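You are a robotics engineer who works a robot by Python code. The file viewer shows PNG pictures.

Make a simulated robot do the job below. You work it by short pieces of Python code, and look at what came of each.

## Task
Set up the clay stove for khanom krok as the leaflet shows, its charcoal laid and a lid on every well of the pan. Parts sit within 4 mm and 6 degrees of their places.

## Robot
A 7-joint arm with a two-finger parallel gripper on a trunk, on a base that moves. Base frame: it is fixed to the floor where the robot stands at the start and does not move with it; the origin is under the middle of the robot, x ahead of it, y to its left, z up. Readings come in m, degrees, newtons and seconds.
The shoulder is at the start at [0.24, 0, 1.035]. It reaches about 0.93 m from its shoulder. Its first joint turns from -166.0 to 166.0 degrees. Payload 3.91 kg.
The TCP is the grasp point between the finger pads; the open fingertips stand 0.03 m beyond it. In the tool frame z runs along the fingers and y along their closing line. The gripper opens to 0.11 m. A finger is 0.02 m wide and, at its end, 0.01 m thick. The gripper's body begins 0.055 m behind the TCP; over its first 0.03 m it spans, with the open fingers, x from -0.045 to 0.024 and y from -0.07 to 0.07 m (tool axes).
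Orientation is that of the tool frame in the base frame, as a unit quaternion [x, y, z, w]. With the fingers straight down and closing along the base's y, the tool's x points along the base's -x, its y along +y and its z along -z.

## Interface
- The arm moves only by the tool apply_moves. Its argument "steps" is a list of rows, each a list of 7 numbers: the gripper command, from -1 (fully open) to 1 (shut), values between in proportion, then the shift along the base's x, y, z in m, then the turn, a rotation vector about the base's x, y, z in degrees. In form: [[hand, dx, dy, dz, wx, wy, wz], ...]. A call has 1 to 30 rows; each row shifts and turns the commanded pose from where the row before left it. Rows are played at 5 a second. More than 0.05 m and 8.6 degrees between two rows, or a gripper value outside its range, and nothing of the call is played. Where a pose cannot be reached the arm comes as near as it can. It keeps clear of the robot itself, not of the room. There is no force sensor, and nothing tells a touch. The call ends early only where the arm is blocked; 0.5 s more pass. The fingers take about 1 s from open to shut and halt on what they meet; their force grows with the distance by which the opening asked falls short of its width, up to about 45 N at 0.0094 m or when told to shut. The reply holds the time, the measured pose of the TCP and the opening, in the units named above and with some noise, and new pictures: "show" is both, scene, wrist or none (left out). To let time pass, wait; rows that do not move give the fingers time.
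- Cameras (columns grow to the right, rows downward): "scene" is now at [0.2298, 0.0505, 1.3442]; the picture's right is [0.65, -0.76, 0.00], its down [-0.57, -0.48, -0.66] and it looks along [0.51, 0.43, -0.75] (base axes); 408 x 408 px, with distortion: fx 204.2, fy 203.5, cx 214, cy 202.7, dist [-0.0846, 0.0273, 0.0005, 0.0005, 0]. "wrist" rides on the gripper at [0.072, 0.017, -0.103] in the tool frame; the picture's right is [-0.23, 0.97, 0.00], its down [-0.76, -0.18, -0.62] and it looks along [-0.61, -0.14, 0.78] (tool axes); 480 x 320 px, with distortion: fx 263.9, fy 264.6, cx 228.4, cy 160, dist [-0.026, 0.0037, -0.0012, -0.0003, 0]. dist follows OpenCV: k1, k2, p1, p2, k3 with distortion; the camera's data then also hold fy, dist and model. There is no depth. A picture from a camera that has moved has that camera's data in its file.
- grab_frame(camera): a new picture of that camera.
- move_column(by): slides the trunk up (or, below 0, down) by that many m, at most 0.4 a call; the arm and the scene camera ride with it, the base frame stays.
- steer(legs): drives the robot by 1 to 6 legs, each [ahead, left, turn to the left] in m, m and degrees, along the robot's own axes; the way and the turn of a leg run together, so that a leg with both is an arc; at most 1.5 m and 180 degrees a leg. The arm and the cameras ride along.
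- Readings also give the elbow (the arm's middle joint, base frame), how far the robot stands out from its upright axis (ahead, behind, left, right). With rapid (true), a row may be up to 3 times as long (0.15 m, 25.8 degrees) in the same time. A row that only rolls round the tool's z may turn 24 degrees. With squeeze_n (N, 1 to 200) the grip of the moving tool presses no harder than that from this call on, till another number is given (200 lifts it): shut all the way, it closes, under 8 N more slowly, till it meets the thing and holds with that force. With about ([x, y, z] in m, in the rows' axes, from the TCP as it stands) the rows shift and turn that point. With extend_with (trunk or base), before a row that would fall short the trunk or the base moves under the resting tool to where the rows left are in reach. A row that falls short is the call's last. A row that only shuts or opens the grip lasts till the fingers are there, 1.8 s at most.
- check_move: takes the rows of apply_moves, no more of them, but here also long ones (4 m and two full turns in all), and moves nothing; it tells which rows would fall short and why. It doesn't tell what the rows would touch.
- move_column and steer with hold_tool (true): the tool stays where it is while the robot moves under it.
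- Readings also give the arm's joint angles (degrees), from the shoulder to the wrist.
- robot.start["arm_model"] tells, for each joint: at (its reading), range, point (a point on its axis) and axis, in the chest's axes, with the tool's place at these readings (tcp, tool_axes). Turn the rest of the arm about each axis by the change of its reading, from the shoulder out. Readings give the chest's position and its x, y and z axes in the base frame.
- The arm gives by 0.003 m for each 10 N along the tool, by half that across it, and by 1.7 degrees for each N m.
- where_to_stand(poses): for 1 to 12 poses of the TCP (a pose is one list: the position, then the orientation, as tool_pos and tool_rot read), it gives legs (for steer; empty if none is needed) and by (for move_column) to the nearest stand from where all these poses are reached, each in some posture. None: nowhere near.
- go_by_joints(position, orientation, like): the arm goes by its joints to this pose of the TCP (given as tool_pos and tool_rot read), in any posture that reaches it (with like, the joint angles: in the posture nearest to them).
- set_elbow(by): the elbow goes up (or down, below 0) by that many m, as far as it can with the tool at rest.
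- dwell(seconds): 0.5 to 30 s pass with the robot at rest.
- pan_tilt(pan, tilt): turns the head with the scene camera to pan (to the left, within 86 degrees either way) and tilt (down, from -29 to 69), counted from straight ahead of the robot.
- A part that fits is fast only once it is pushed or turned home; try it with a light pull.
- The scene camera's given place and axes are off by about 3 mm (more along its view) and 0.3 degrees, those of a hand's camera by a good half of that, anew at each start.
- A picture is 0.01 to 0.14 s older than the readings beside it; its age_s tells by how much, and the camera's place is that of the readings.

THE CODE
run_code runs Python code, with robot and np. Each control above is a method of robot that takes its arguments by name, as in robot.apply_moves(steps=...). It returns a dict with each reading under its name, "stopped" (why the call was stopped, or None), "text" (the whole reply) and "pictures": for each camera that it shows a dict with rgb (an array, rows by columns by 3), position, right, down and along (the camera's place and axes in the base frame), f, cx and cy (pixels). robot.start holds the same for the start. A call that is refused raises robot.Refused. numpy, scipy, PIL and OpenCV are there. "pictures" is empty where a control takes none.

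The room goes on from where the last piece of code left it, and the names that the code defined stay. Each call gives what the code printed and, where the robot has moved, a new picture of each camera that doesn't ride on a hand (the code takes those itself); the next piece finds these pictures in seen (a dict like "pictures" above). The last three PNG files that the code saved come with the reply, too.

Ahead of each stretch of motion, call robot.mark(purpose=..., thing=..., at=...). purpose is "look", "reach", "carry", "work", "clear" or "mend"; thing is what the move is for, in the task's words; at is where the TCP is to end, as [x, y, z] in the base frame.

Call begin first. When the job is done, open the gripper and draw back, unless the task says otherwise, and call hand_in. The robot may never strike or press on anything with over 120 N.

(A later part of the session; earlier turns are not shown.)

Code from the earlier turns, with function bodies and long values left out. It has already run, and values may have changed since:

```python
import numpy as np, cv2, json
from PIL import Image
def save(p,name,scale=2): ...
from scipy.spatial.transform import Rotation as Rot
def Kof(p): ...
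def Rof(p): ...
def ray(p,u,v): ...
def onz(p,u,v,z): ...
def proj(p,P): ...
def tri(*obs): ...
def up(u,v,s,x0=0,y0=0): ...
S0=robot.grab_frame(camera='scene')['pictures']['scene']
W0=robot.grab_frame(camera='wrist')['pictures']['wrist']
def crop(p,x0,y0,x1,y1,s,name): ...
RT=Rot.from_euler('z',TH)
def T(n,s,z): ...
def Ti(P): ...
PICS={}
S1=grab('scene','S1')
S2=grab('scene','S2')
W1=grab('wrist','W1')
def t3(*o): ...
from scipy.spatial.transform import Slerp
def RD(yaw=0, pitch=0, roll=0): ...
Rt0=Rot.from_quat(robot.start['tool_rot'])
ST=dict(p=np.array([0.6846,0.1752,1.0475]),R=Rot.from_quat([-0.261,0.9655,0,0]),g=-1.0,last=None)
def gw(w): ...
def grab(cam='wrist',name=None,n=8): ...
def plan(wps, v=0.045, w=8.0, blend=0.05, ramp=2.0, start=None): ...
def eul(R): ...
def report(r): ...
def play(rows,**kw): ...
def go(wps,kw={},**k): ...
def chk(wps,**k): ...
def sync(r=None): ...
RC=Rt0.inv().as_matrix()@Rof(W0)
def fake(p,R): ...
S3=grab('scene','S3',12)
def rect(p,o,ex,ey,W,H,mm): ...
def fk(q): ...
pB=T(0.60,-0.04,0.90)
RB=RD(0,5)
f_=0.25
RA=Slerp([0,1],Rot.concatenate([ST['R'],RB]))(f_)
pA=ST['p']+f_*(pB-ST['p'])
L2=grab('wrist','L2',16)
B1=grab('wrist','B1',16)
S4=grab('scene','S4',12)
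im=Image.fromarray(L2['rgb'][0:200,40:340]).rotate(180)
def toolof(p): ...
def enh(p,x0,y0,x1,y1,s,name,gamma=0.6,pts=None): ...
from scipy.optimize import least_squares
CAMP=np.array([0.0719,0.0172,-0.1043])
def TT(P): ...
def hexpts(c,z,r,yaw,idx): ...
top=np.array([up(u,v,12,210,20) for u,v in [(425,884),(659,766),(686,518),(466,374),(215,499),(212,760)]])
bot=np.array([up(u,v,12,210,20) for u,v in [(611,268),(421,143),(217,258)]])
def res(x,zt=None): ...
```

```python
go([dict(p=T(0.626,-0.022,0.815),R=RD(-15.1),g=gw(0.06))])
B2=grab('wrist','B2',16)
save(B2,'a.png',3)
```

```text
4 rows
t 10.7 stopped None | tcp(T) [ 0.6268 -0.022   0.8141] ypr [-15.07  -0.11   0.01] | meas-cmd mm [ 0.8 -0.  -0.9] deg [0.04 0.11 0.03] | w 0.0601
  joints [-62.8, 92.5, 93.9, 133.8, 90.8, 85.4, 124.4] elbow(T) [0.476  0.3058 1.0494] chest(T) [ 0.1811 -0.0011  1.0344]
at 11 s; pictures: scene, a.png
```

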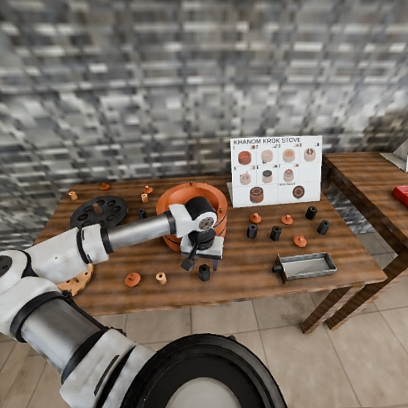

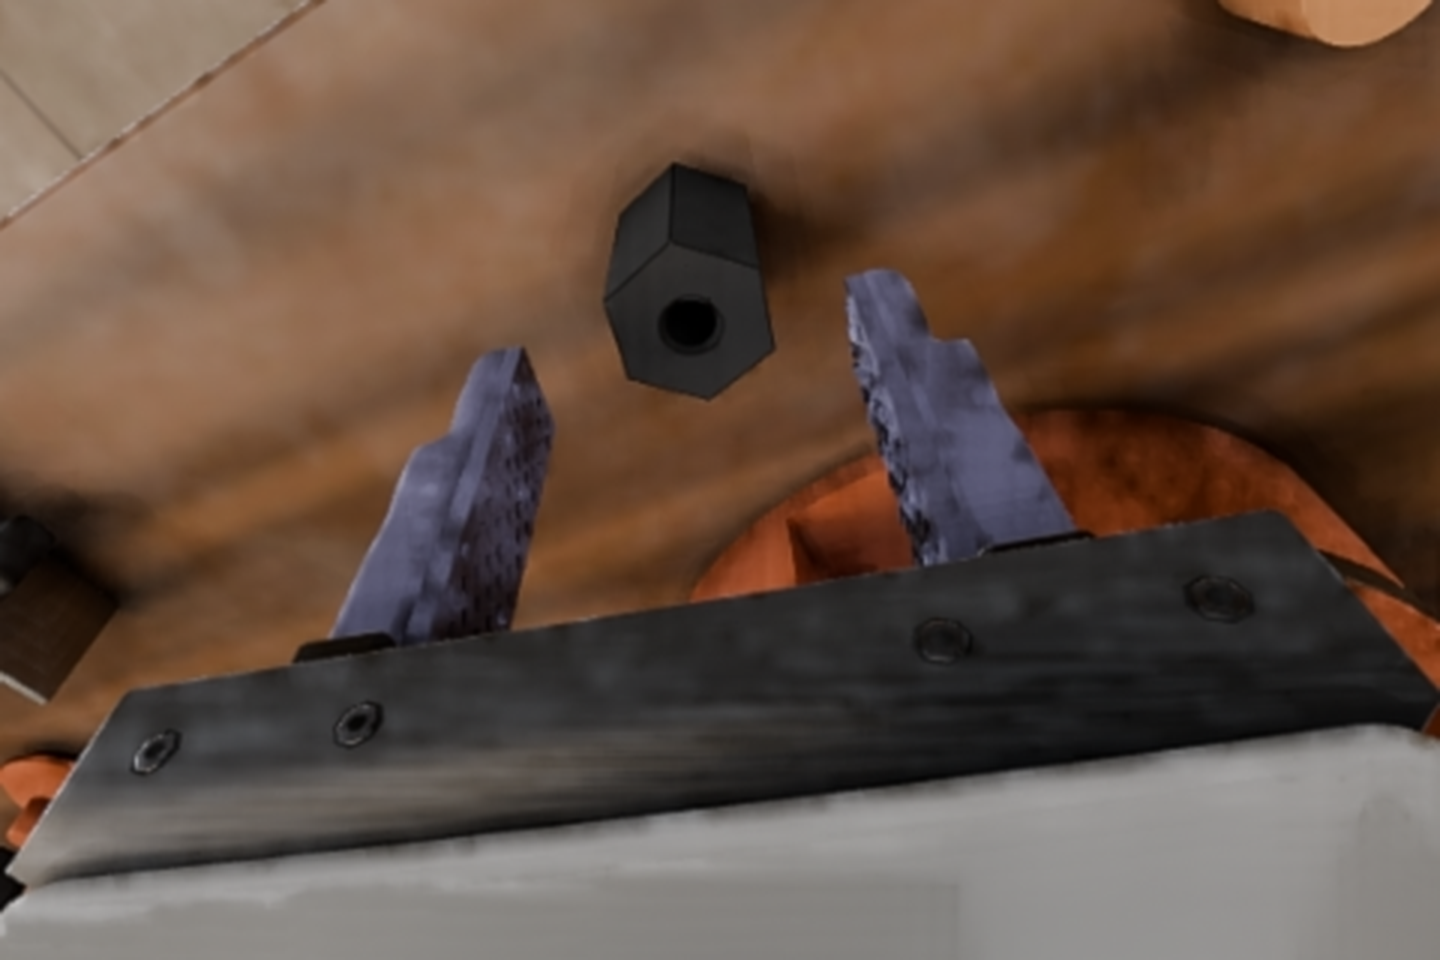

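```python
from scipy.ndimage import map_coordinates,gaussian_filter
def handmask(p):
    if 'mask' in p: return p['mask']
    if p['rgb'].shape[1]!=480: m=np.zeros(p['rgb'].shape[:2],bool)
    else:
        a=gaussian_filter(p['rgb'].astype(float),(0.7,0.7,0))
        m=((a[...,2]>a[...,0]+3)&(a[...,2]>a[...,1]+7)).astype(np.uint8)
        m=cv2.morphologyEx(m,cv2.MORPH_OPEN,np.ones((2,2),np.uint8))
        cv2.fillPoly(m,[np.array([(0,292),(25,245),(42,220),(330,178),(448,160),(479,185),(479,319),(0,319)])],1)
        m=cv2.dilate(m,np.ones((5,5),np.uint8))>0
    p['mask']=m;return m
def findedges(p,P,Tn,srch):
    uv=proj(p,P);uv2=proj(p,P+Tn*1e-4);t=uv2-uv;t/=np.linalg.norm(t,axis=1,keepdims=True)+1e-12;n=np.c_[-t[:,1],t[:,0]]
    if 'fl' not in p: p['fl']=gaussian_filter(np.sqrt(p['rgb'].astype(float)/255)*255,(0.5,0.5,0))
    ks=np.arange(-srch-1,srch+1.01,0.25)
    X=uv[:,None,:]+ks[None,:,None]*n[:,None,:]
    pr=0
    for o in(-0.7,0,0.7):
        Y=X+o*t[:,None,:]
        pr=pr+np.stack([map_coordinates(p['fl'][...,c],[Y[...,1],Y[...,0]],order=3,mode='nearest') for c in range(3)],-1)/3
    g=np.linalg.norm(pr[:,4:]-pr[:,:-4],axis=2);kk=ks[2:-2]
    gs=g*np.exp(-0.5*(kk/(srch*1.2))**2)
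    i=np.clip(gs.argmax(1),1,len(kk)-2);r=np.arange(len(i))
    for _ in range(3):
        i=np.clip(i+(g[r,i+1]>g[r,i]).astype(int)-((g[r,i-1]>g[r,i])&(g[r,i+1]<=g[r,i])).astype(int),1,len(kk)-2)
    a,b,c=g[r,i-1],g[r,i],g[r,i+1];d=np.clip(0.5*(a-c)/np.minimum(a-2*b+c,-1e-6),-1,1)
    off=kk[i]+d*0.25;E=uv+off[:,None]*n
    H,W=p['rgb'].shape[:2];m=handmask(p)
    ok=(E[:,0]>2)&(E[:,0]<W-3)&(E[:,1]>2)&(E[:,1]<H-3)&(b>4)&(abs(off)<srch+0.2)&((P-p['position'])@p['along']>0.02)
    for Z in(E,uv): ok&=~m[np.clip(Z[:,1].round().astype(int),0,H-1),np.clip(Z[:,0].round().astype(int),0,W-1)]
    return E,n,ok,np.minimum(b/15,1)
def efit(model,x0,views,free=None,srch=(4,2.5,1.5,1.5),scale=None,prior=None,verbose=True):
    x=np.array(x0,float);free=list(range(len(x))) if free is None else list(free)
    for s in srch:
        obs=[];xr=x.copy()
        for p in views:
            P,Tn=model(x,p,xr);obs.append(findedges(p,P,Tn,s))
        def res(y):
            z=x.copy();z[free]=y;out=[]
            for p,(E,n,ok,w) in zip(views,obs):
                P,_=model(z,p,xr);out.append((((proj(p,P)-E)*n).sum(1)*w)[ok])
            if prior: out.append(prior(z))
            return np.concatenate(out)
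        so=least_squares(res,x[free],loss='cauchy',f_scale=0.3*max(1,s/1.5),x_scale='jac');x[free]=so.x
    if verbose: print('fit',x,'n',len(so.fun),'med',np.median(abs(so.fun)).round(3))
    efit.obs=obs;efit.fun=so.fun
    return x
def seg(a,b,n=8,m=0.15):
    a=np.array(a,float);b=np.array(b,float);t=np.linspace(m,1-m,n)[:,None];return a+t*(b-a),np.tile((b-a)/np.linalg.norm(b-a),(n,1))
def circ(c,z,r,a0=0,a1=360,n=36):
    a=np.radians(np.linspace(a0,a1,n,endpoint=(a1-a0<360)));return np.c_[c[0]+r*np.cos(a),c[1]+r*np.sin(a),np.full(n,z)],np.c_[-np.sin(a),np.cos(a),0*a]
def cat(L): return TT(np.vstack([l[0] for l in L])),TT(np.vstack([l[1] for l in L]))
def m_hex(x,p,xr,bottom=True):
    # n,s,ztop,height,R,yaw
    def V(x,z): 
        a=np.radians(x[5]+60*np.arange(7));return np.c_[x[0]+x[4]*np.cos(a),x[1]+x[4]*np.sin(a),np.full(7,z)]
    t=V(x,x[2]);b=V(x,x[2]-x[3]);cam=Ti(p['position']);tr=V(xr,xr[2])
    vis=[np.dot(((tr[i]+tr[i+1])/2)[:2]-xr[:2],(cam-(tr[i]+tr[i+1])/2)[:2])>0 for i in range(6)]
    L=[seg(t[i],t[i+1]) for i in range(6) if not vis[i]]
    for i in range(6):
        if vis[i] and bottom: L.append(seg(b[i],b[i+1]))
        if vis[i]!=vis[i-1]: L.append(seg(b[i],t[i]))
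    return cat(L)
def show(p,model,x,name,s=8,pad=12,gamma=0.7):
    uv=proj(p,model(x,p,x)[0]);H,W=p['rgb'].shape[:2]
    x0,y0=np.maximum(uv.min(0)-pad,0).astype(int);x1,y1=np.minimum(uv.max(0)+pad,[W,H]).astype(int)
    s=max(2,min(s,1300//max(x1-x0,y1-y0)))
    return enh(p,x0,y0,x1,y1,s,name,gamma,uv)
x0=[0.630,-0.021,0.773,0.049,0.0183,-15.1]
xa=efit(m_hex,x0,[B1],free=[0,1,3,4,5]);xb=efit(m_hex,x0,[B2],free=[0,1,3,4,5]);xc=efit(m_hex,x0,[B1,B2]);xd=efit(m_hex,x0,[B1,B2,S2,S4])
show(B2,m_hex,xc,'a.png');
```

```text
fit [  0.6301  -0.0212   0.773    0.0494   0.0188 -15.1984] n 64 med 0.085
fit [  0.6286  -0.021    0.773    0.0494   0.0185 -14.7963] n 64 med 0.105
fit [  0.6291  -0.0213   0.7721   0.0499   0.0186 -14.6849] n 127 med 0.214
fit [  0.6293  -0.0215   0.7716   0.047    0.0186 -14.0323] n 247 med 0.354
at 11 s; pictures: a.png
```

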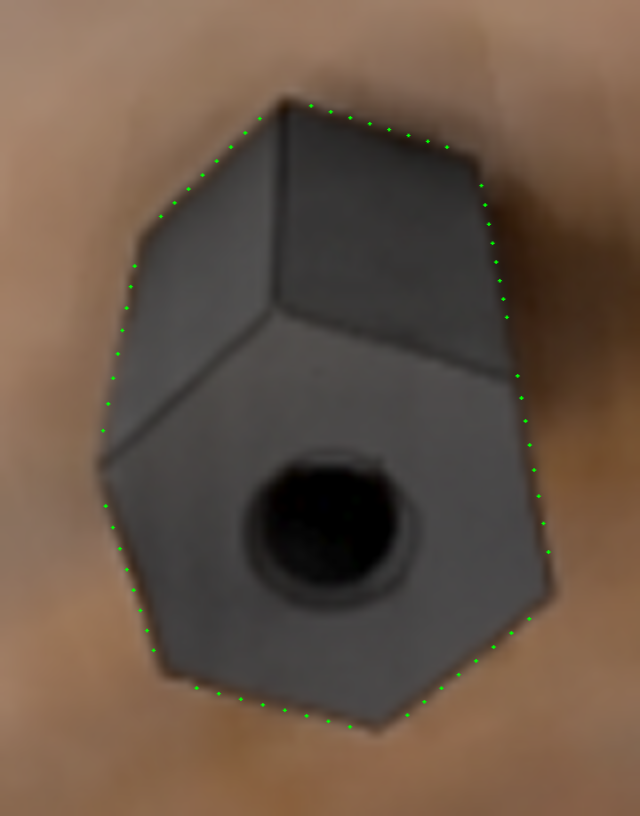

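```python
tp,tR=toolof(B2); print(Ti(tp),eul(tR),tR.inv().apply(T(xb[0],xb[1],xb[2])-tp))
rows=plan([dict(p=T(0.626,-0.0218,0.776),g=gw(0.05))],v=0.025)
play(rows)
B3=grab('wrist','B3',12)
play([[1,0,0,0,0,0,0]],squeeze_n=20)
B4=grab('wrist','B4',12)
save(B4,'a.png',3)
```

```text
[ 0.6261 -0.0211  0.8148] [-15.16  -0.13  -0.1 ] [-0.0024  0.0008  0.0418]
t 12.1 stopped None | tcp(T) [ 0.6276 -0.0224  0.776 ] ypr [-15.07  -0.1    0.13] | meas-cmd mm [ 1.6 -0.6  0. ] deg [0.15 0.06 0.03] | w 0.0539
  joints [-62.2, 89.8, 99.3, 133.0, 96.4, 83.4, 124.2] elbow(T) [0.4812 0.3031 1.027 ] chest(T) [ 0.181  -0.0008  1.0324]
t 13.5 stopped None | tcp(T) [ 0.6276 -0.0224  0.7758] ypr [-15.07  -0.1    0.13] | meas-cmd mm [ 1.6 -0.6 -0.2] deg [0.15 0.06 0.03] | w 0.0324
  joints [-62.2, 89.8, 99.3, 133.0, 96.4, 83.4, 124.2] elbow(T) [0.4812 0.3031 1.027 ] chest(T) [ 0.181  -0.0008  1.0324]
at 14 s; pictures: scene, a.png
```

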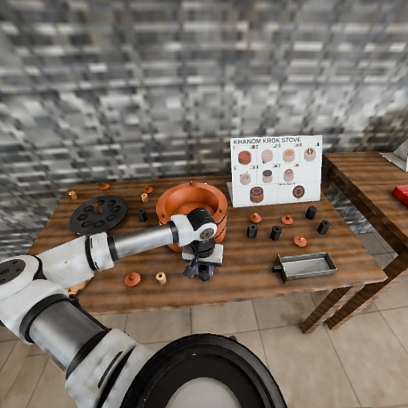

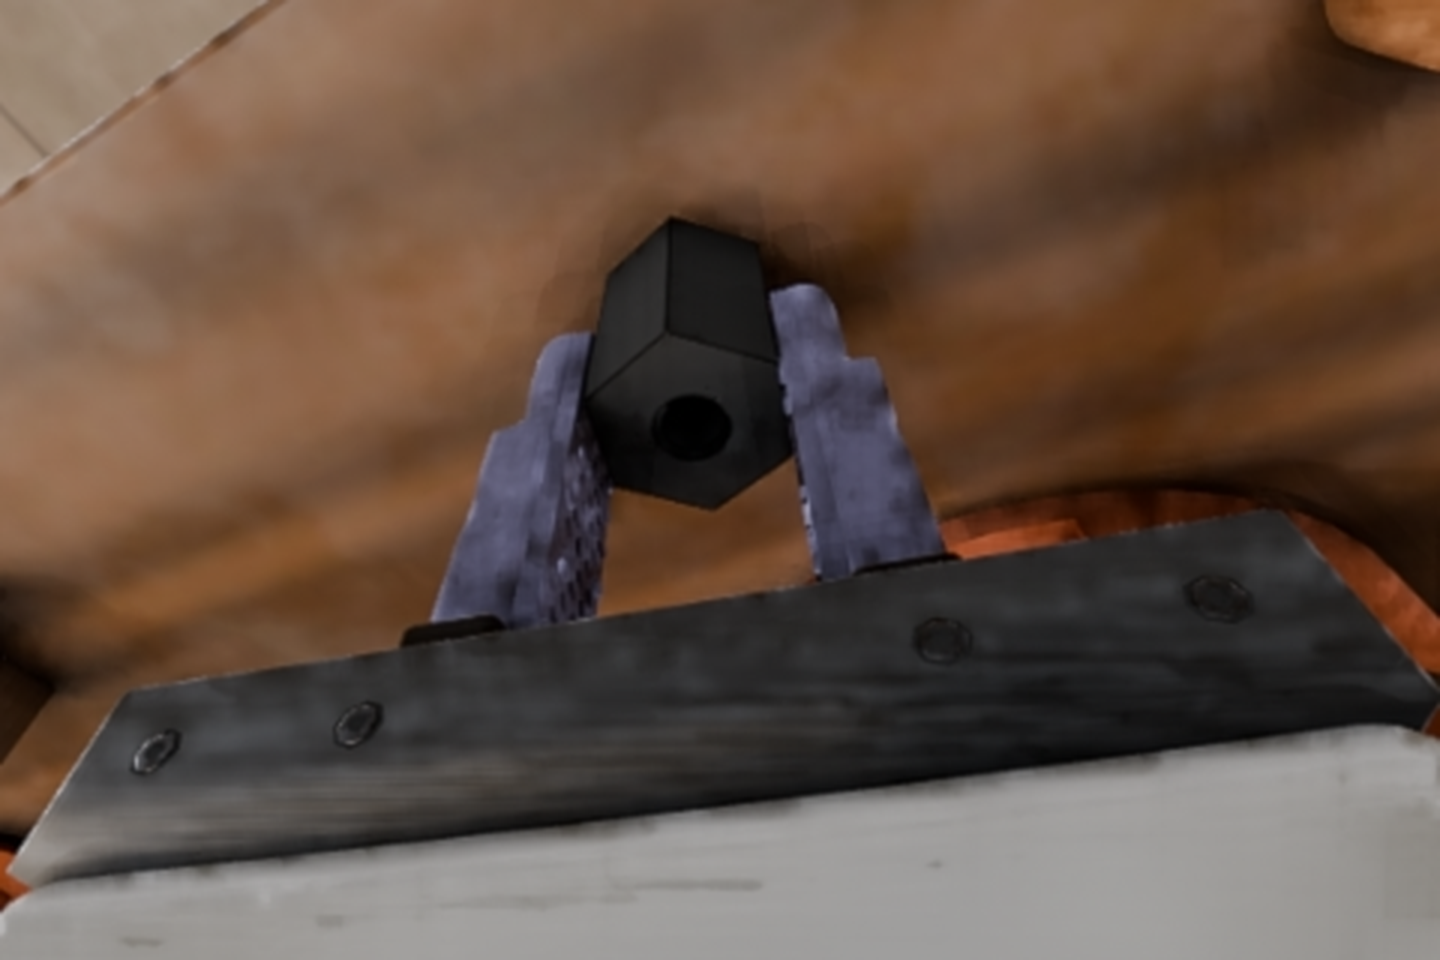

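```python
for p in (B1,B2,B3,B4):
    x=efit(m_hex,[0.629,-0.021,0.773,0.05,0.0188,-15],[p],free=[0,1,2,3,5],prior=lambda z:[(z[3]-0.05)*2000])
    tp,tR=toolof(p); print('   tool',Ti(tp),eul(tR),'in tool',tR.inv().apply(T(*x[:3])-tp),'w',p['read']['grip_width'])
def m_stove(x,p,xr):
    # n,s,zrim,Rout,Rin,zfloor,Rhole
    cam=Ti(p['position']);az=np.degrees(np.arctan2(xr[1]-cam[1],xr[0]-cam[0]))
    return cat([circ(x,x[2],x[3],az-85,az+85,40),circ(x,x[2],x[4],n=72),circ(x,x[5],x[6],az-60,az+60,12)])
xs=efit(m_stove,[0.843,-0.003,0.86,0.13,0.097,0.785,0.033],[S0,S1,S2,W1])
show(W1,m_stove,xs,'a.png');show(S2,m_stove,xs,'b.png');
```

```text
fit [  0.6305  -0.0213   0.7722   0.05     0.0188 -15.3345] n 65 med 0.097
   tool [ 0.6122 -0.0353  0.8848] [-0.2   3.91  0.14] in tool [-0.0105  0.0138  0.1136] w 0.11
fit [  0.6296  -0.0216   0.7708   0.05     0.0188 -14.8541] n 65 med 0.099
   tool [ 0.6261 -0.0211  0.8148] [-15.16  -0.13  -0.1 ] in tool [-0.0036  0.0006  0.044 ] w 0.0601
fit [  0.6305  -0.0226   0.7692   0.05     0.0188 -15.2005] n 65 med 0.115
   tool [ 0.6274 -0.0227  0.7754] [-15.3   -0.15   0.09] in tool [-0.003   0.001   0.0061] w 0.0539
fit [  0.6305  -0.0228   0.7689   0.05     0.0188 -15.4047] n 47 med 0.12
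   tool [ 0.6274 -0.0227  0.7752] [-15.31  -0.15   0.1 ] in tool [-0.003   0.0007  0.0063] w 0.0324
fit [ 0.8475 -0.0011  0.8579  0.1284  0.0979  0.7687  0.036 ] n 410 med 0.165
at 14 s; pictures: a.png, b.png
```

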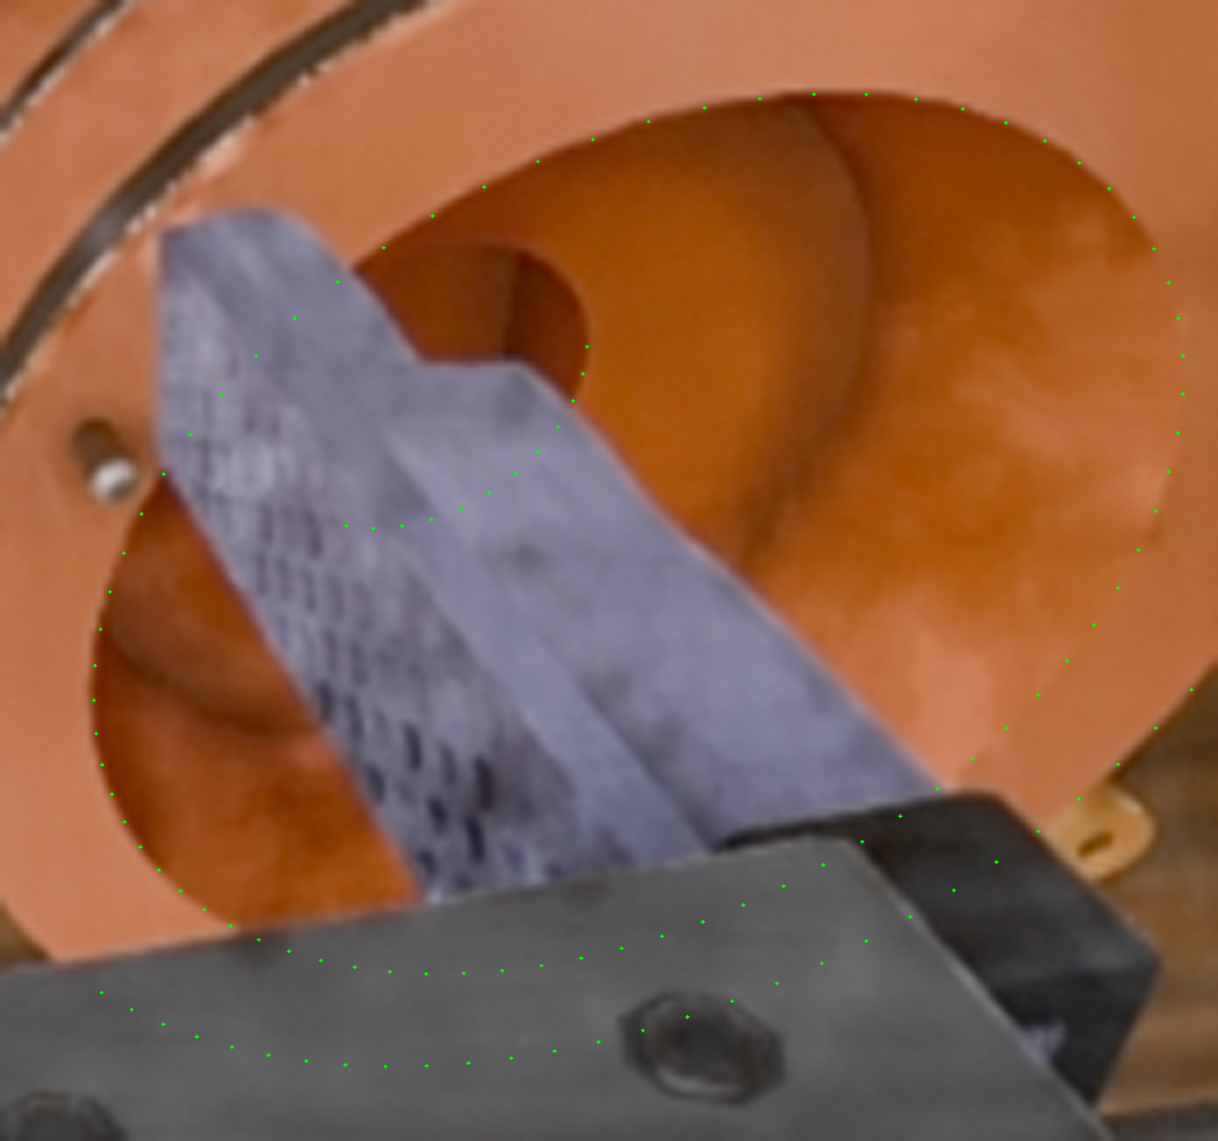

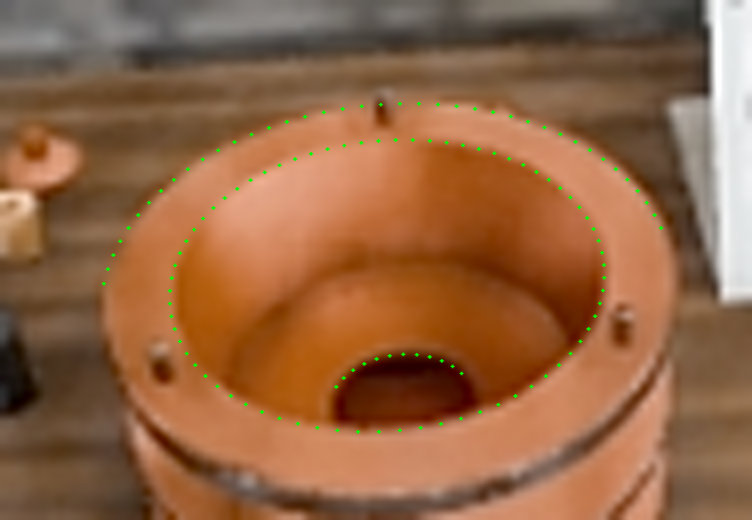

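```python
def loc(x,yaw,P):
    c,s=np.cos(np.radians(yaw)),np.sin(np.radians(yaw));P=np.atleast_2d(P)
    return np.c_[x[0]+c*P[:,0]-s*P[:,1],x[1]+s*P[:,0]+c*P[:,1],P[:,2]]
def m_mouth(x,p,xr):
    # n,s,yaw,R,halfw,z0,z1,ztable,zband0,zband1,rband
    h=np.degrees(np.arcsin(x[4]/x[3]));d=np.sqrt(x[3]**2-x[4]**2)
    c=loc(x,x[2],[[-d,x[4],x[5]],[-d,x[4],x[6]],[-d,-x[4],x[5]],[-d,-x[4],x[6]]])
    cam=Ti(p['position']);az=np.degrees(np.arctan2(cam[1]-xr[1],cam[0]-xr[0]))
    L=[seg(c[0],c[1],10),seg(c[2],c[3],10),circ(x,x[5],x[3],180+x[2]-h*.8,180+x[2]+h*.8,14),circ(x,x[6],x[3],180+x[2]-h*.9,180+x[2]+h*.9,14),circ(x,x[7],x[3],az-55,az+55,40),circ(x,x[8],x[3],az-50,az+50,30)]
    return cat(L)
for nm,(u,v) in dict(a=(212,362),b=(236,620),c=(968,222),d=(1074,474)).items():
    o,d=ray(B1,*up(u,v,12,230,105));o=Ti(o);d=Ti(d)
    ts=np.linspace(0.1,0.4,3001);P=o+ts[:,None]*d;i=np.argmax(np.hypot(P[:,0]-0.8475,P[:,1]+0.001)<0.1284);print(nm,P[i])
xm=efit(m_mouth,[0.8475,-0.001,0,0.1284,0.039,0.728,0.765,0.718,0.772],[B1],free=[1,2,4,5,6,7,8],srch=(5,3,1.5,1.5))
show(B1,m_mouth,xm,'a.png');show(B2,m_mouth,xm,'b.png');show(S2,m_mouth,xm,'c.png',s=14);
```

```text
a [ 0.7238 -0.0352  0.7322]
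b [ 0.724  -0.0358  0.7703]
c [0.7255 0.0389 0.7315]
d [0.7254 0.0386 0.7701]
fit [ 0.8475 -0.0016 -0.8729  0.1284  0.0356  0.7299  0.77    0.7213  0.7759] n 98 med 0.096
at 14 s; pictures: a.png, b.png, c.png
```

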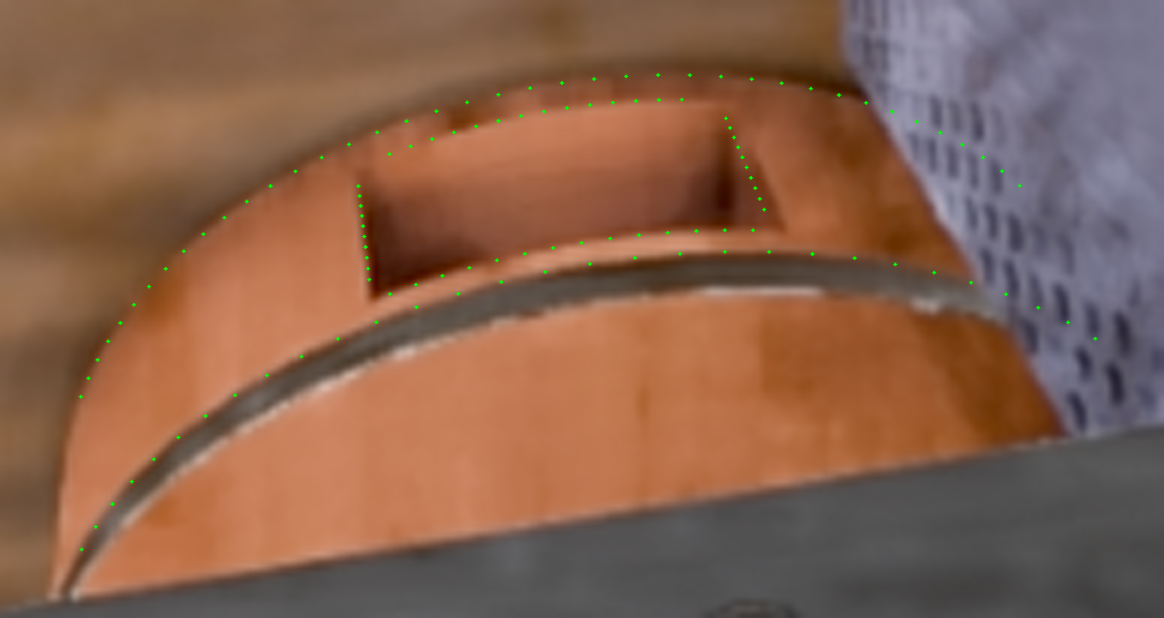

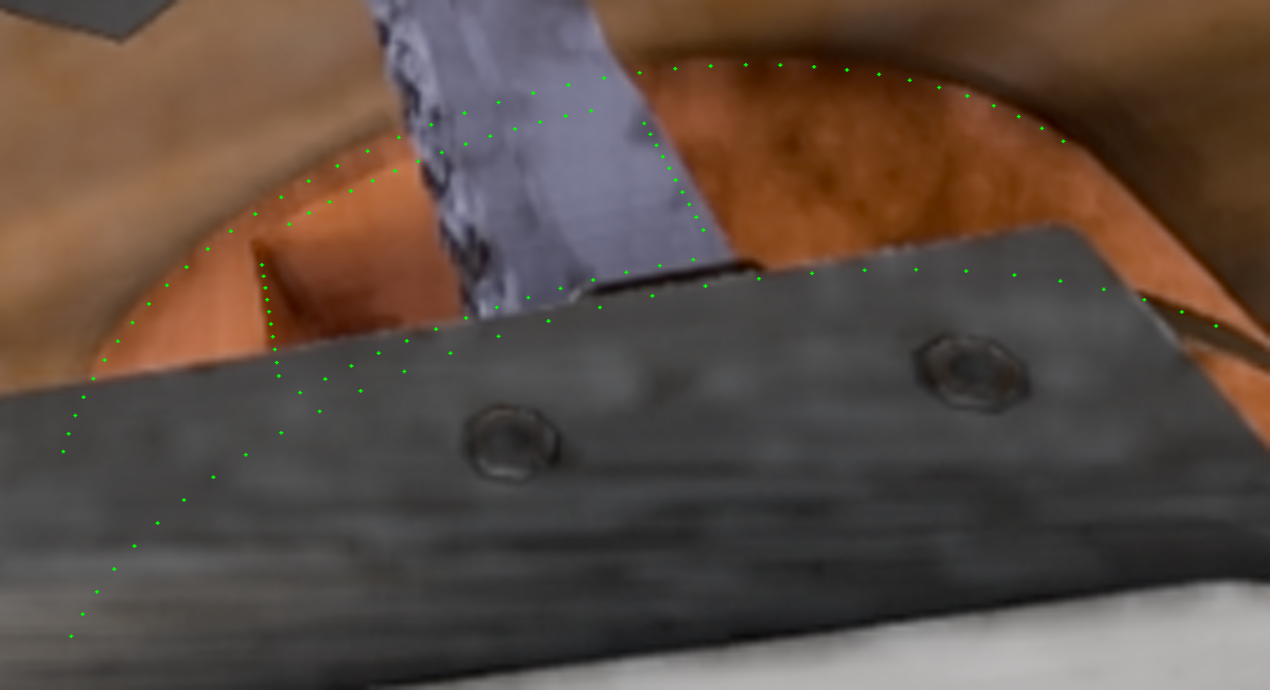

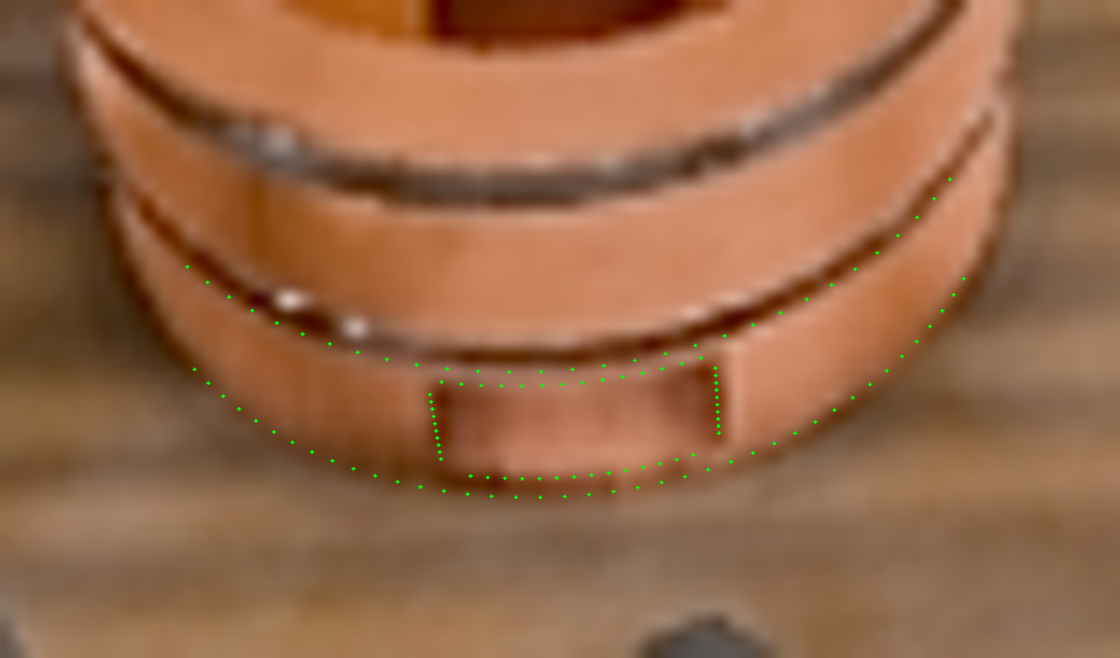

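```python
wps=[dict(p=T(0.628,-0.018,0.838),b=0.04,v=0.035),dict(p=T(0.655,0.11,0.842),R=RD(-3),b=0.08),dict(p=T(0.722,0.195,0.83),R=RD(5),b=0.035),dict(p=T(0.722,0.195,0.785),v=0.025,b=0),dict(p=T(0.722,0.195,0.7755),v=0.008)]
c=chk(wps)
if 'every row' in c['text']:
    robot.mark(purpose='carry',thing='charcoal, out of the ash tray\'s way',at=list(T(0.722,0.195,0.776)))
    go(wps)
    B5=grab('wrist','B5',12); S5=grab('scene','S5',12)
    save(B5,'a.png',3)
```

```text
12 every row is in reach
12 rows
t 16.3 stopped None | tcp(T) [0.722  0.1945 0.7763] ypr [ 4.91  0.07 -0.14] | meas-cmd mm [-0.  -0.5  0.8] deg [-0.14 -0.09 -0.09] | w 0.0324
  joints [-77.0, 89.3, 97.3, 107.2, 92.7, 83.0, 145.0] elbow(T) [0.3957 0.3456 1.0249] chest(T) [ 0.181  -0.0008  1.0326]
at 16 s; pictures: scene, a.png
```

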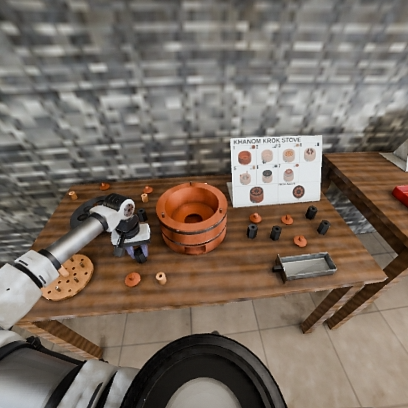

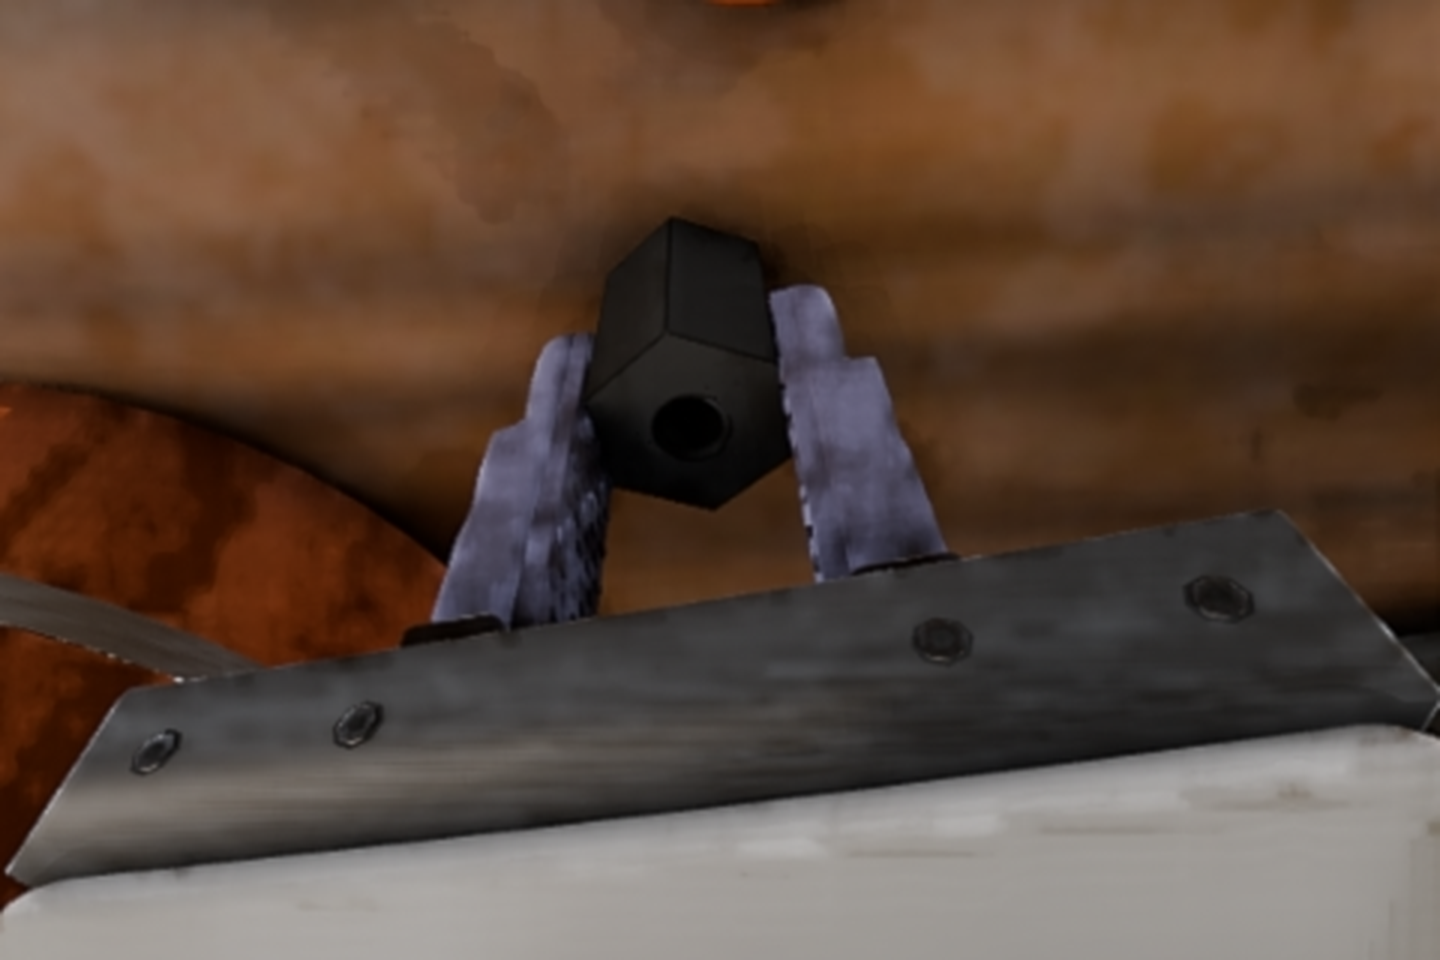

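```python
def chklong(poses,off=np.zeros(3),start=None):
    rows=[];p=ST['p'];R=ST['R']
    for P,Q in poses:
        P=P+off;rows.append([float(ST['g']),*map(float,P-p),*map(float,np.degrees((Q*R.inv()).as_rotvec()))]);p=P;R=Q
    r=robot.check_move(steps=rows);print(r['text']);return r
seq=[(T(0.62,0.04,0.90),RD(10)),(T(0.605,-0.22,0.86),RD(90,-35)),(T(0.605,-0.245,0.755),RD(90,-40)),(T(0.59,-0.22,0.80),RD(100,-40)),(T(0.51,-0.0,0.78),RD(180,-40)),(T(0.505,0,0.765),RD(180,-40)),(T(0.69,0,0.765),RD(180,-40))]
for dz in (0,0.07,0.13):
    print(dz);chklong(seq,np.array([0,0,-dz]))
def m_tray(x,p,xr):
    # n,s,yaw(heading from plate to far end),ztop,L,halfw,ztable
    c=loc(x,x[2],[[0,x[5],x[3]],[x[4],x[5],x[3]],[x[4],-x[5],x[3]],[0,-x[5],x[3]]])
    return cat([seg(c[0],c[1],20,0.08),seg(c[1],c[2],10),seg(c[2],c[3],20,0.08)])
for nm,uv in dict(farfront=(877,187),farback=(948,294),plate=(1312,80)).items(): print(nm,Ti(onz(W0,*up(*uv,3),0.75)))
for nm,uv in dict(farback=(120,108),plate=(480,50)).items(): print(nm,Ti(onz(W1,*up(*uv,3),0.75)))
for nm,uv in dict(farback=(915,172),farfront=(1048,410),plateback=(228,200),platefront=(358,520),handle0=(165,388),handle1=(285,375)).items(): print(nm,Ti(onz(S3,*up(*uv,14,262,240),0.75)))
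enh(W0,280,0,450,110,8,'a.png',0.8);enh(B1,0,70,60,160,12,'b.png',0.5);enh(W1,0,0,180,50,8,'c.png',0.7);
```

```text
0
would fall short: row 5, 6, 7 (row 5: joint 4 at its end (1 is at the shoulder); short by 0.204 m and 70.0 degrees; another posture of the arm reaches the last pose; with extend_with the robot looks for a place from which the rows are in reach)
0.07
would fall short: row 5, 6, 7 (row 5: joint 4 at its end (1 is at the shoulder); short by 0.175 m and 60.0 degrees; another posture of the arm reaches the last pose; with extend_with the robot looks for a place from which the rows are in reach)
0.13
would fall short: row 5, 6, 7 (row 5: joint 3, 4, 5 at its end (1 is at the shoulder); short by 0.115 m and 39.0 degrees; another posture of the arm reaches the last pose; with extend_with the robot looks for a place from which the rows are in reach)
farfront [ 0.5638 -0.4548  0.75  ]
farback [ 0.6384 -0.4595  0.75  ]
plate [ 0.6615 -0.2752  0.75  ]
farback [ 0.6399 -0.4578  0.75  ]
plate [ 0.6565 -0.2804  0.75  ]
farback [ 0.6454 -0.4631  0.75  ]
farfront [ 0.5775 -0.4596  0.75  ]
plateback [ 0.6639 -0.2849  0.75  ]
platefront [ 0.5766 -0.2841  0.75  ]
handle0 [ 0.6158 -0.2516  0.75  ]
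handle1 [ 0.6148 -0.2811  0.75  ]
at 16 s; pictures: scene, a.png, b.png, c.png
```

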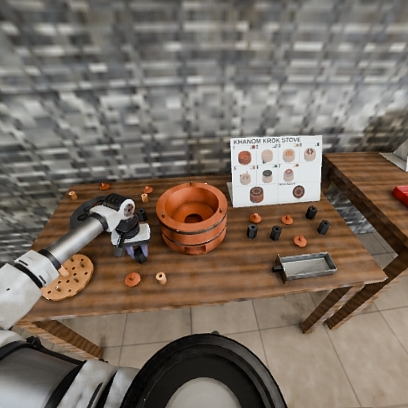

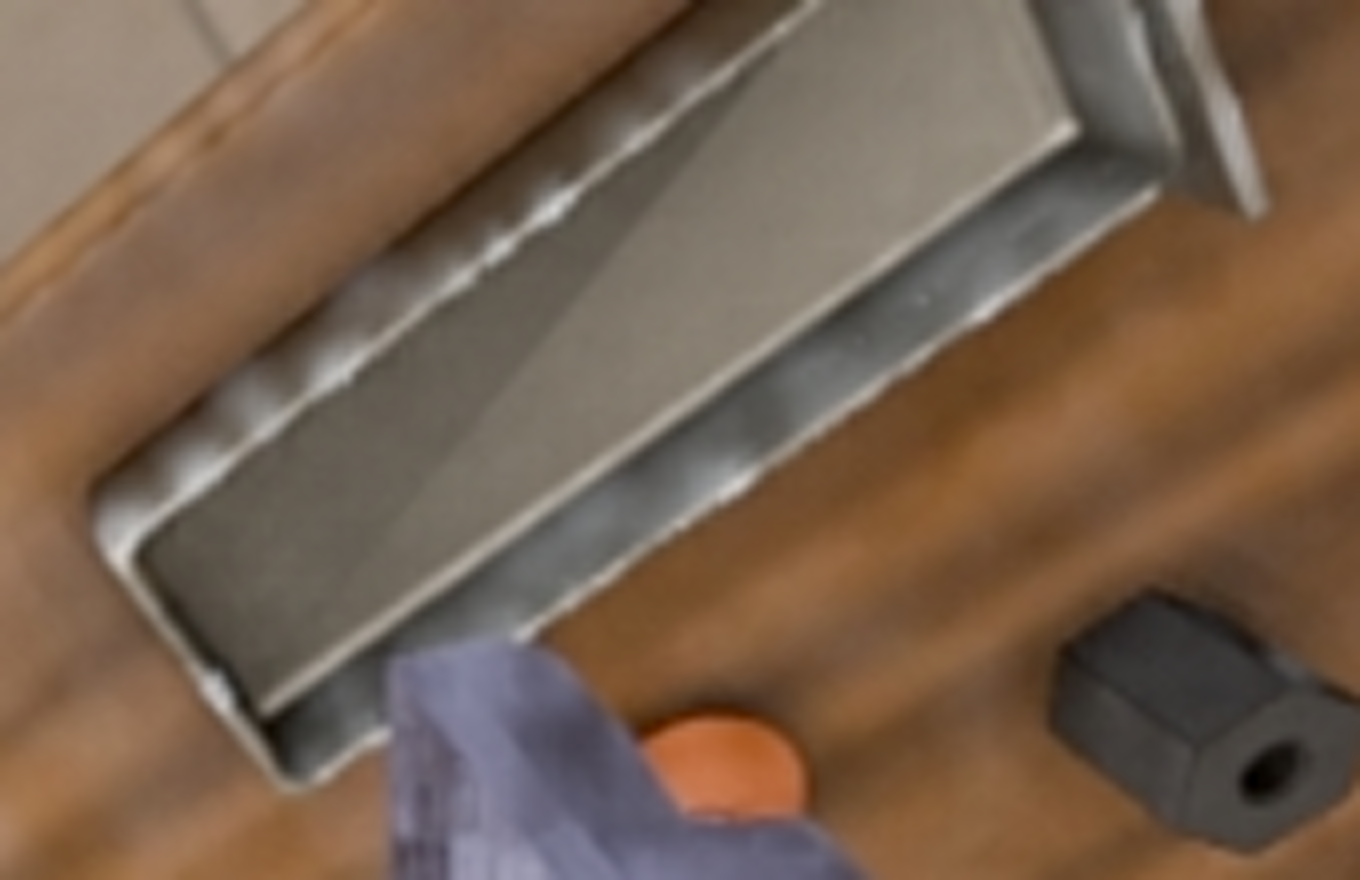

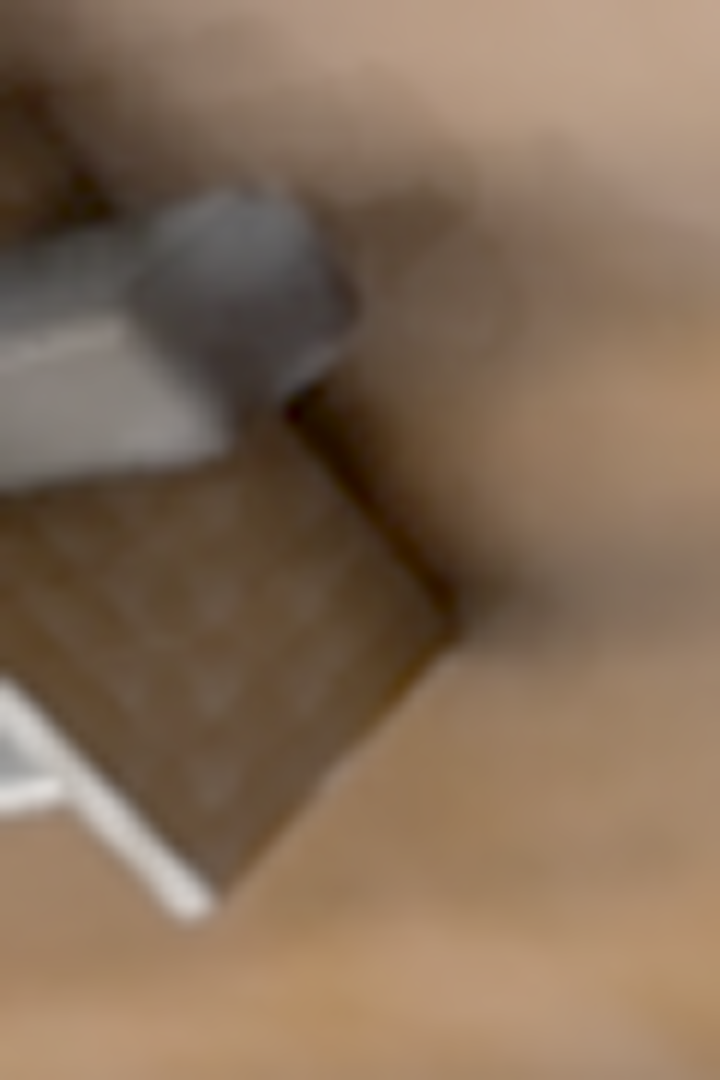

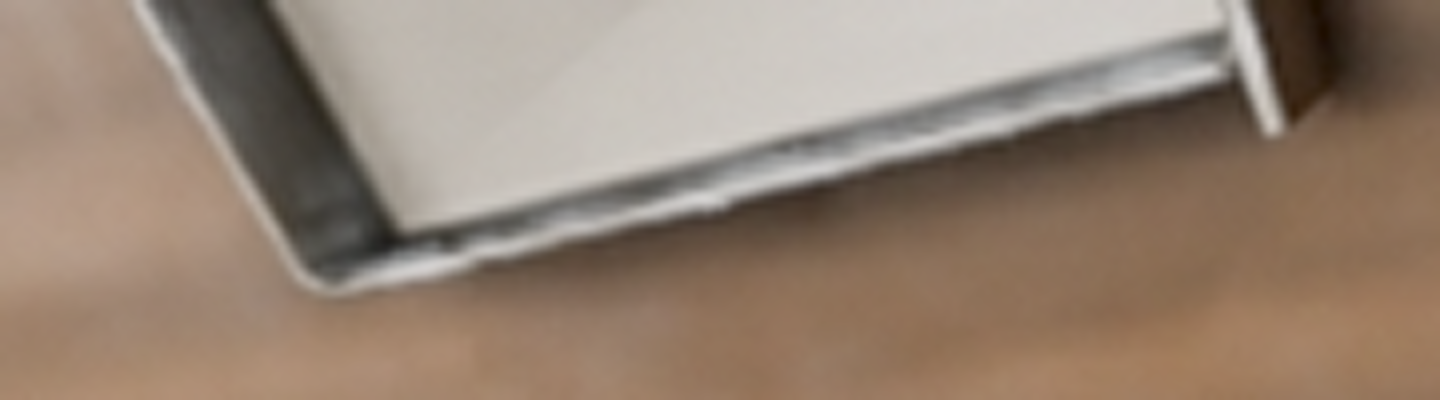

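```python
for pt in (35,40):
  seq=[(T(0.62,0.04,0.90),RD(10)),(T(0.605,-0.22,0.86),RD(90,-pt)),(T(0.605,-0.25,0.755),RD(90,-pt)),(T(0.59,-0.23,0.80),RD(100,-pt)),(T(0.53,-0.13,0.80),RD(140,-pt)),(T(0.505,-0.0,0.78),RD(180,-pt)),(T(0.505,0,0.765),RD(180,-pt)),(T(0.69,0,0.765),RD(180,-pt))]
  for dn,ds,dz in [(0.05,0,0.13),(0.1,0,0.13),(0.15,0,0.13),(0.15,0,0),(0.2,0,0),(0.25,0,0),(0,-0.2,0.13),(0.05,-0.2,0.13),(0,-0.25,0)]:
    print(pt,dn,ds,dz,end=': ');chklong(seq,T(dn,ds,-dz))
```

```text
35 0.05 0 0.13: would fall short: row 6, 7, 8 (row 6: joint 4, 5 at its end (1 is at the shoulder); short by 0.099 m and 30.0 degrees; another posture of the arm reaches the last pose; with extend_with the robot looks for a place from which the rows are in reach)
35 0.1 0 0.13: every row is in reach
35 0.15 0 0.13: every row is in reach
35 0.15 0 0: would fall short: row 6 (row 6: joint 4 at its end (1 is at the shoulder); short by 0.009 m and 3.0 degrees; another posture of the arm reaches the last pose; with extend_with the robot looks for a place from which the rows are in reach)
35 0.2 0 0: every row is in reach
35 0.25 0 0: every row is in reach
35 0 -0.2 0.13: every row is in reach
35 0.05 -0.2 0.13: every row is in reach
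35 0 -0.25 0: every row is in reach
40 0.05 0 0.13: would fall short: row 6, 7 (row 6: joint 3, 4 at its end (1 is at the shoulder); short by 0.063 m and 19.0 degrees; another posture of the arm reaches the last pose; with extend_with the robot looks for a place from which the rows are in reach)
40 0.1 0 0.13: every row is in reach
40 0.15 0 0.13: every row is in reach
40 0.15 0 0: would fall short: row 6, 7 (row 6: joint 4 at its end (1 is at the shoulder); short by 0.05 m and 15.0 degrees; another posture of the arm reaches the last pose; with extend_with the robot looks for a place from which the rows are in reach)
40 0.2 0 0: every row is in reach
40 0.25 0 0: every row is in reach
40 0 -0.2 0.13: every row is in reach
40 0.05 -0.2 0.13: every row is in reach
40 0 -0.25 0: every row is in reach
at 16 s; pictures: scene
```

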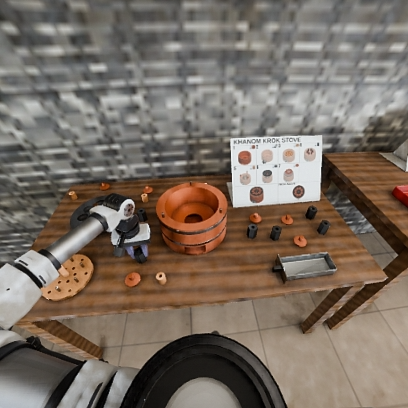

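```python
robot.mark(purpose='clear',thing='charcoal',at=list(T(0.705,0.185,0.86)))
rows=[[gw(0.06),0,0,0,0,0,0]]
st=dict(ST);st['g']=gw(0.06)
rows+=plan([dict(p=T(0.722,0.195,0.82),g=gw(0.065),v=0.035,b=0.025),dict(p=T(0.675,0.135,0.875),g=gw(0.11))],start=st)
play(rows)
robot.mark(purpose='reach',thing='ash tray',at=list(T(0.61,-0.25,0.755)))
r=robot.steer(legs=[[0.0,0.26,-0.5]],hold_tool=True)
report(r);print(r['text'])
B6=grab('wrist','B6',12); S6=grab('scene','S6',12)
save(B6,'a.png',3)
```

```text
t 18.5 stopped None | tcp(T) [0.675  0.1339 0.8741] ypr [4.91 0.07 0.22] | meas-cmd mm [ 0.  -1.1 -0.9] deg [ 0.22 -0.05 -0.09] | w 0.1095
  joints [-79.2, 96.6, 86.4, 120.6, 82.6, 89.9, 133.8] elbow(T) [0.3807 0.3469 1.0784] chest(T) [ 0.181  -0.0008  1.0319]
t 24.3 stopped None | tcp(T) [0.6748 0.1354 0.8751] ypr [ 5.17 -0.07  0.14] | meas-cmd mm [-0.2  0.4  0.1] deg [0.14 0.09 0.17] | w 0.1095
  joints [-43.9, 98.7, 87.7, 121.1, 81.3, 87.6, 97.6] elbow(T) [0.5627 0.4786 1.0898] chest(T) [0.1806 0.2586 1.0344]
clock: 24.3
tool_pos: [0.5167, 0.4547, 0.8751]
tool_rot: [-0.302, 0.953, 0.001, -0.001]
grip_width: 0.1095
joint angles: [-43.9, 98.7, 87.7, 121.1, 81.3, 87.6, 97.6]
elbow: [0.248, 0.6958, 1.0898]
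trunk travel left (down, up): [-0.55, 0.133]
robot x, y, heading: [-0.095, 0.2438, 30.1]
stands out: [0.68, 0.34, 0.34, 0.34]
chest position: [0.0271, 0.3142, 1.0344]
chest axes: [[0.8664, 0.4994, 0.0], [-0.4994, 0.8664, 0.0002], [0.0001, -0.0002, 1.0]]
head pan, tilt: [-7.9, 42.0]
at 24 s; pictures: scene, a.png
```

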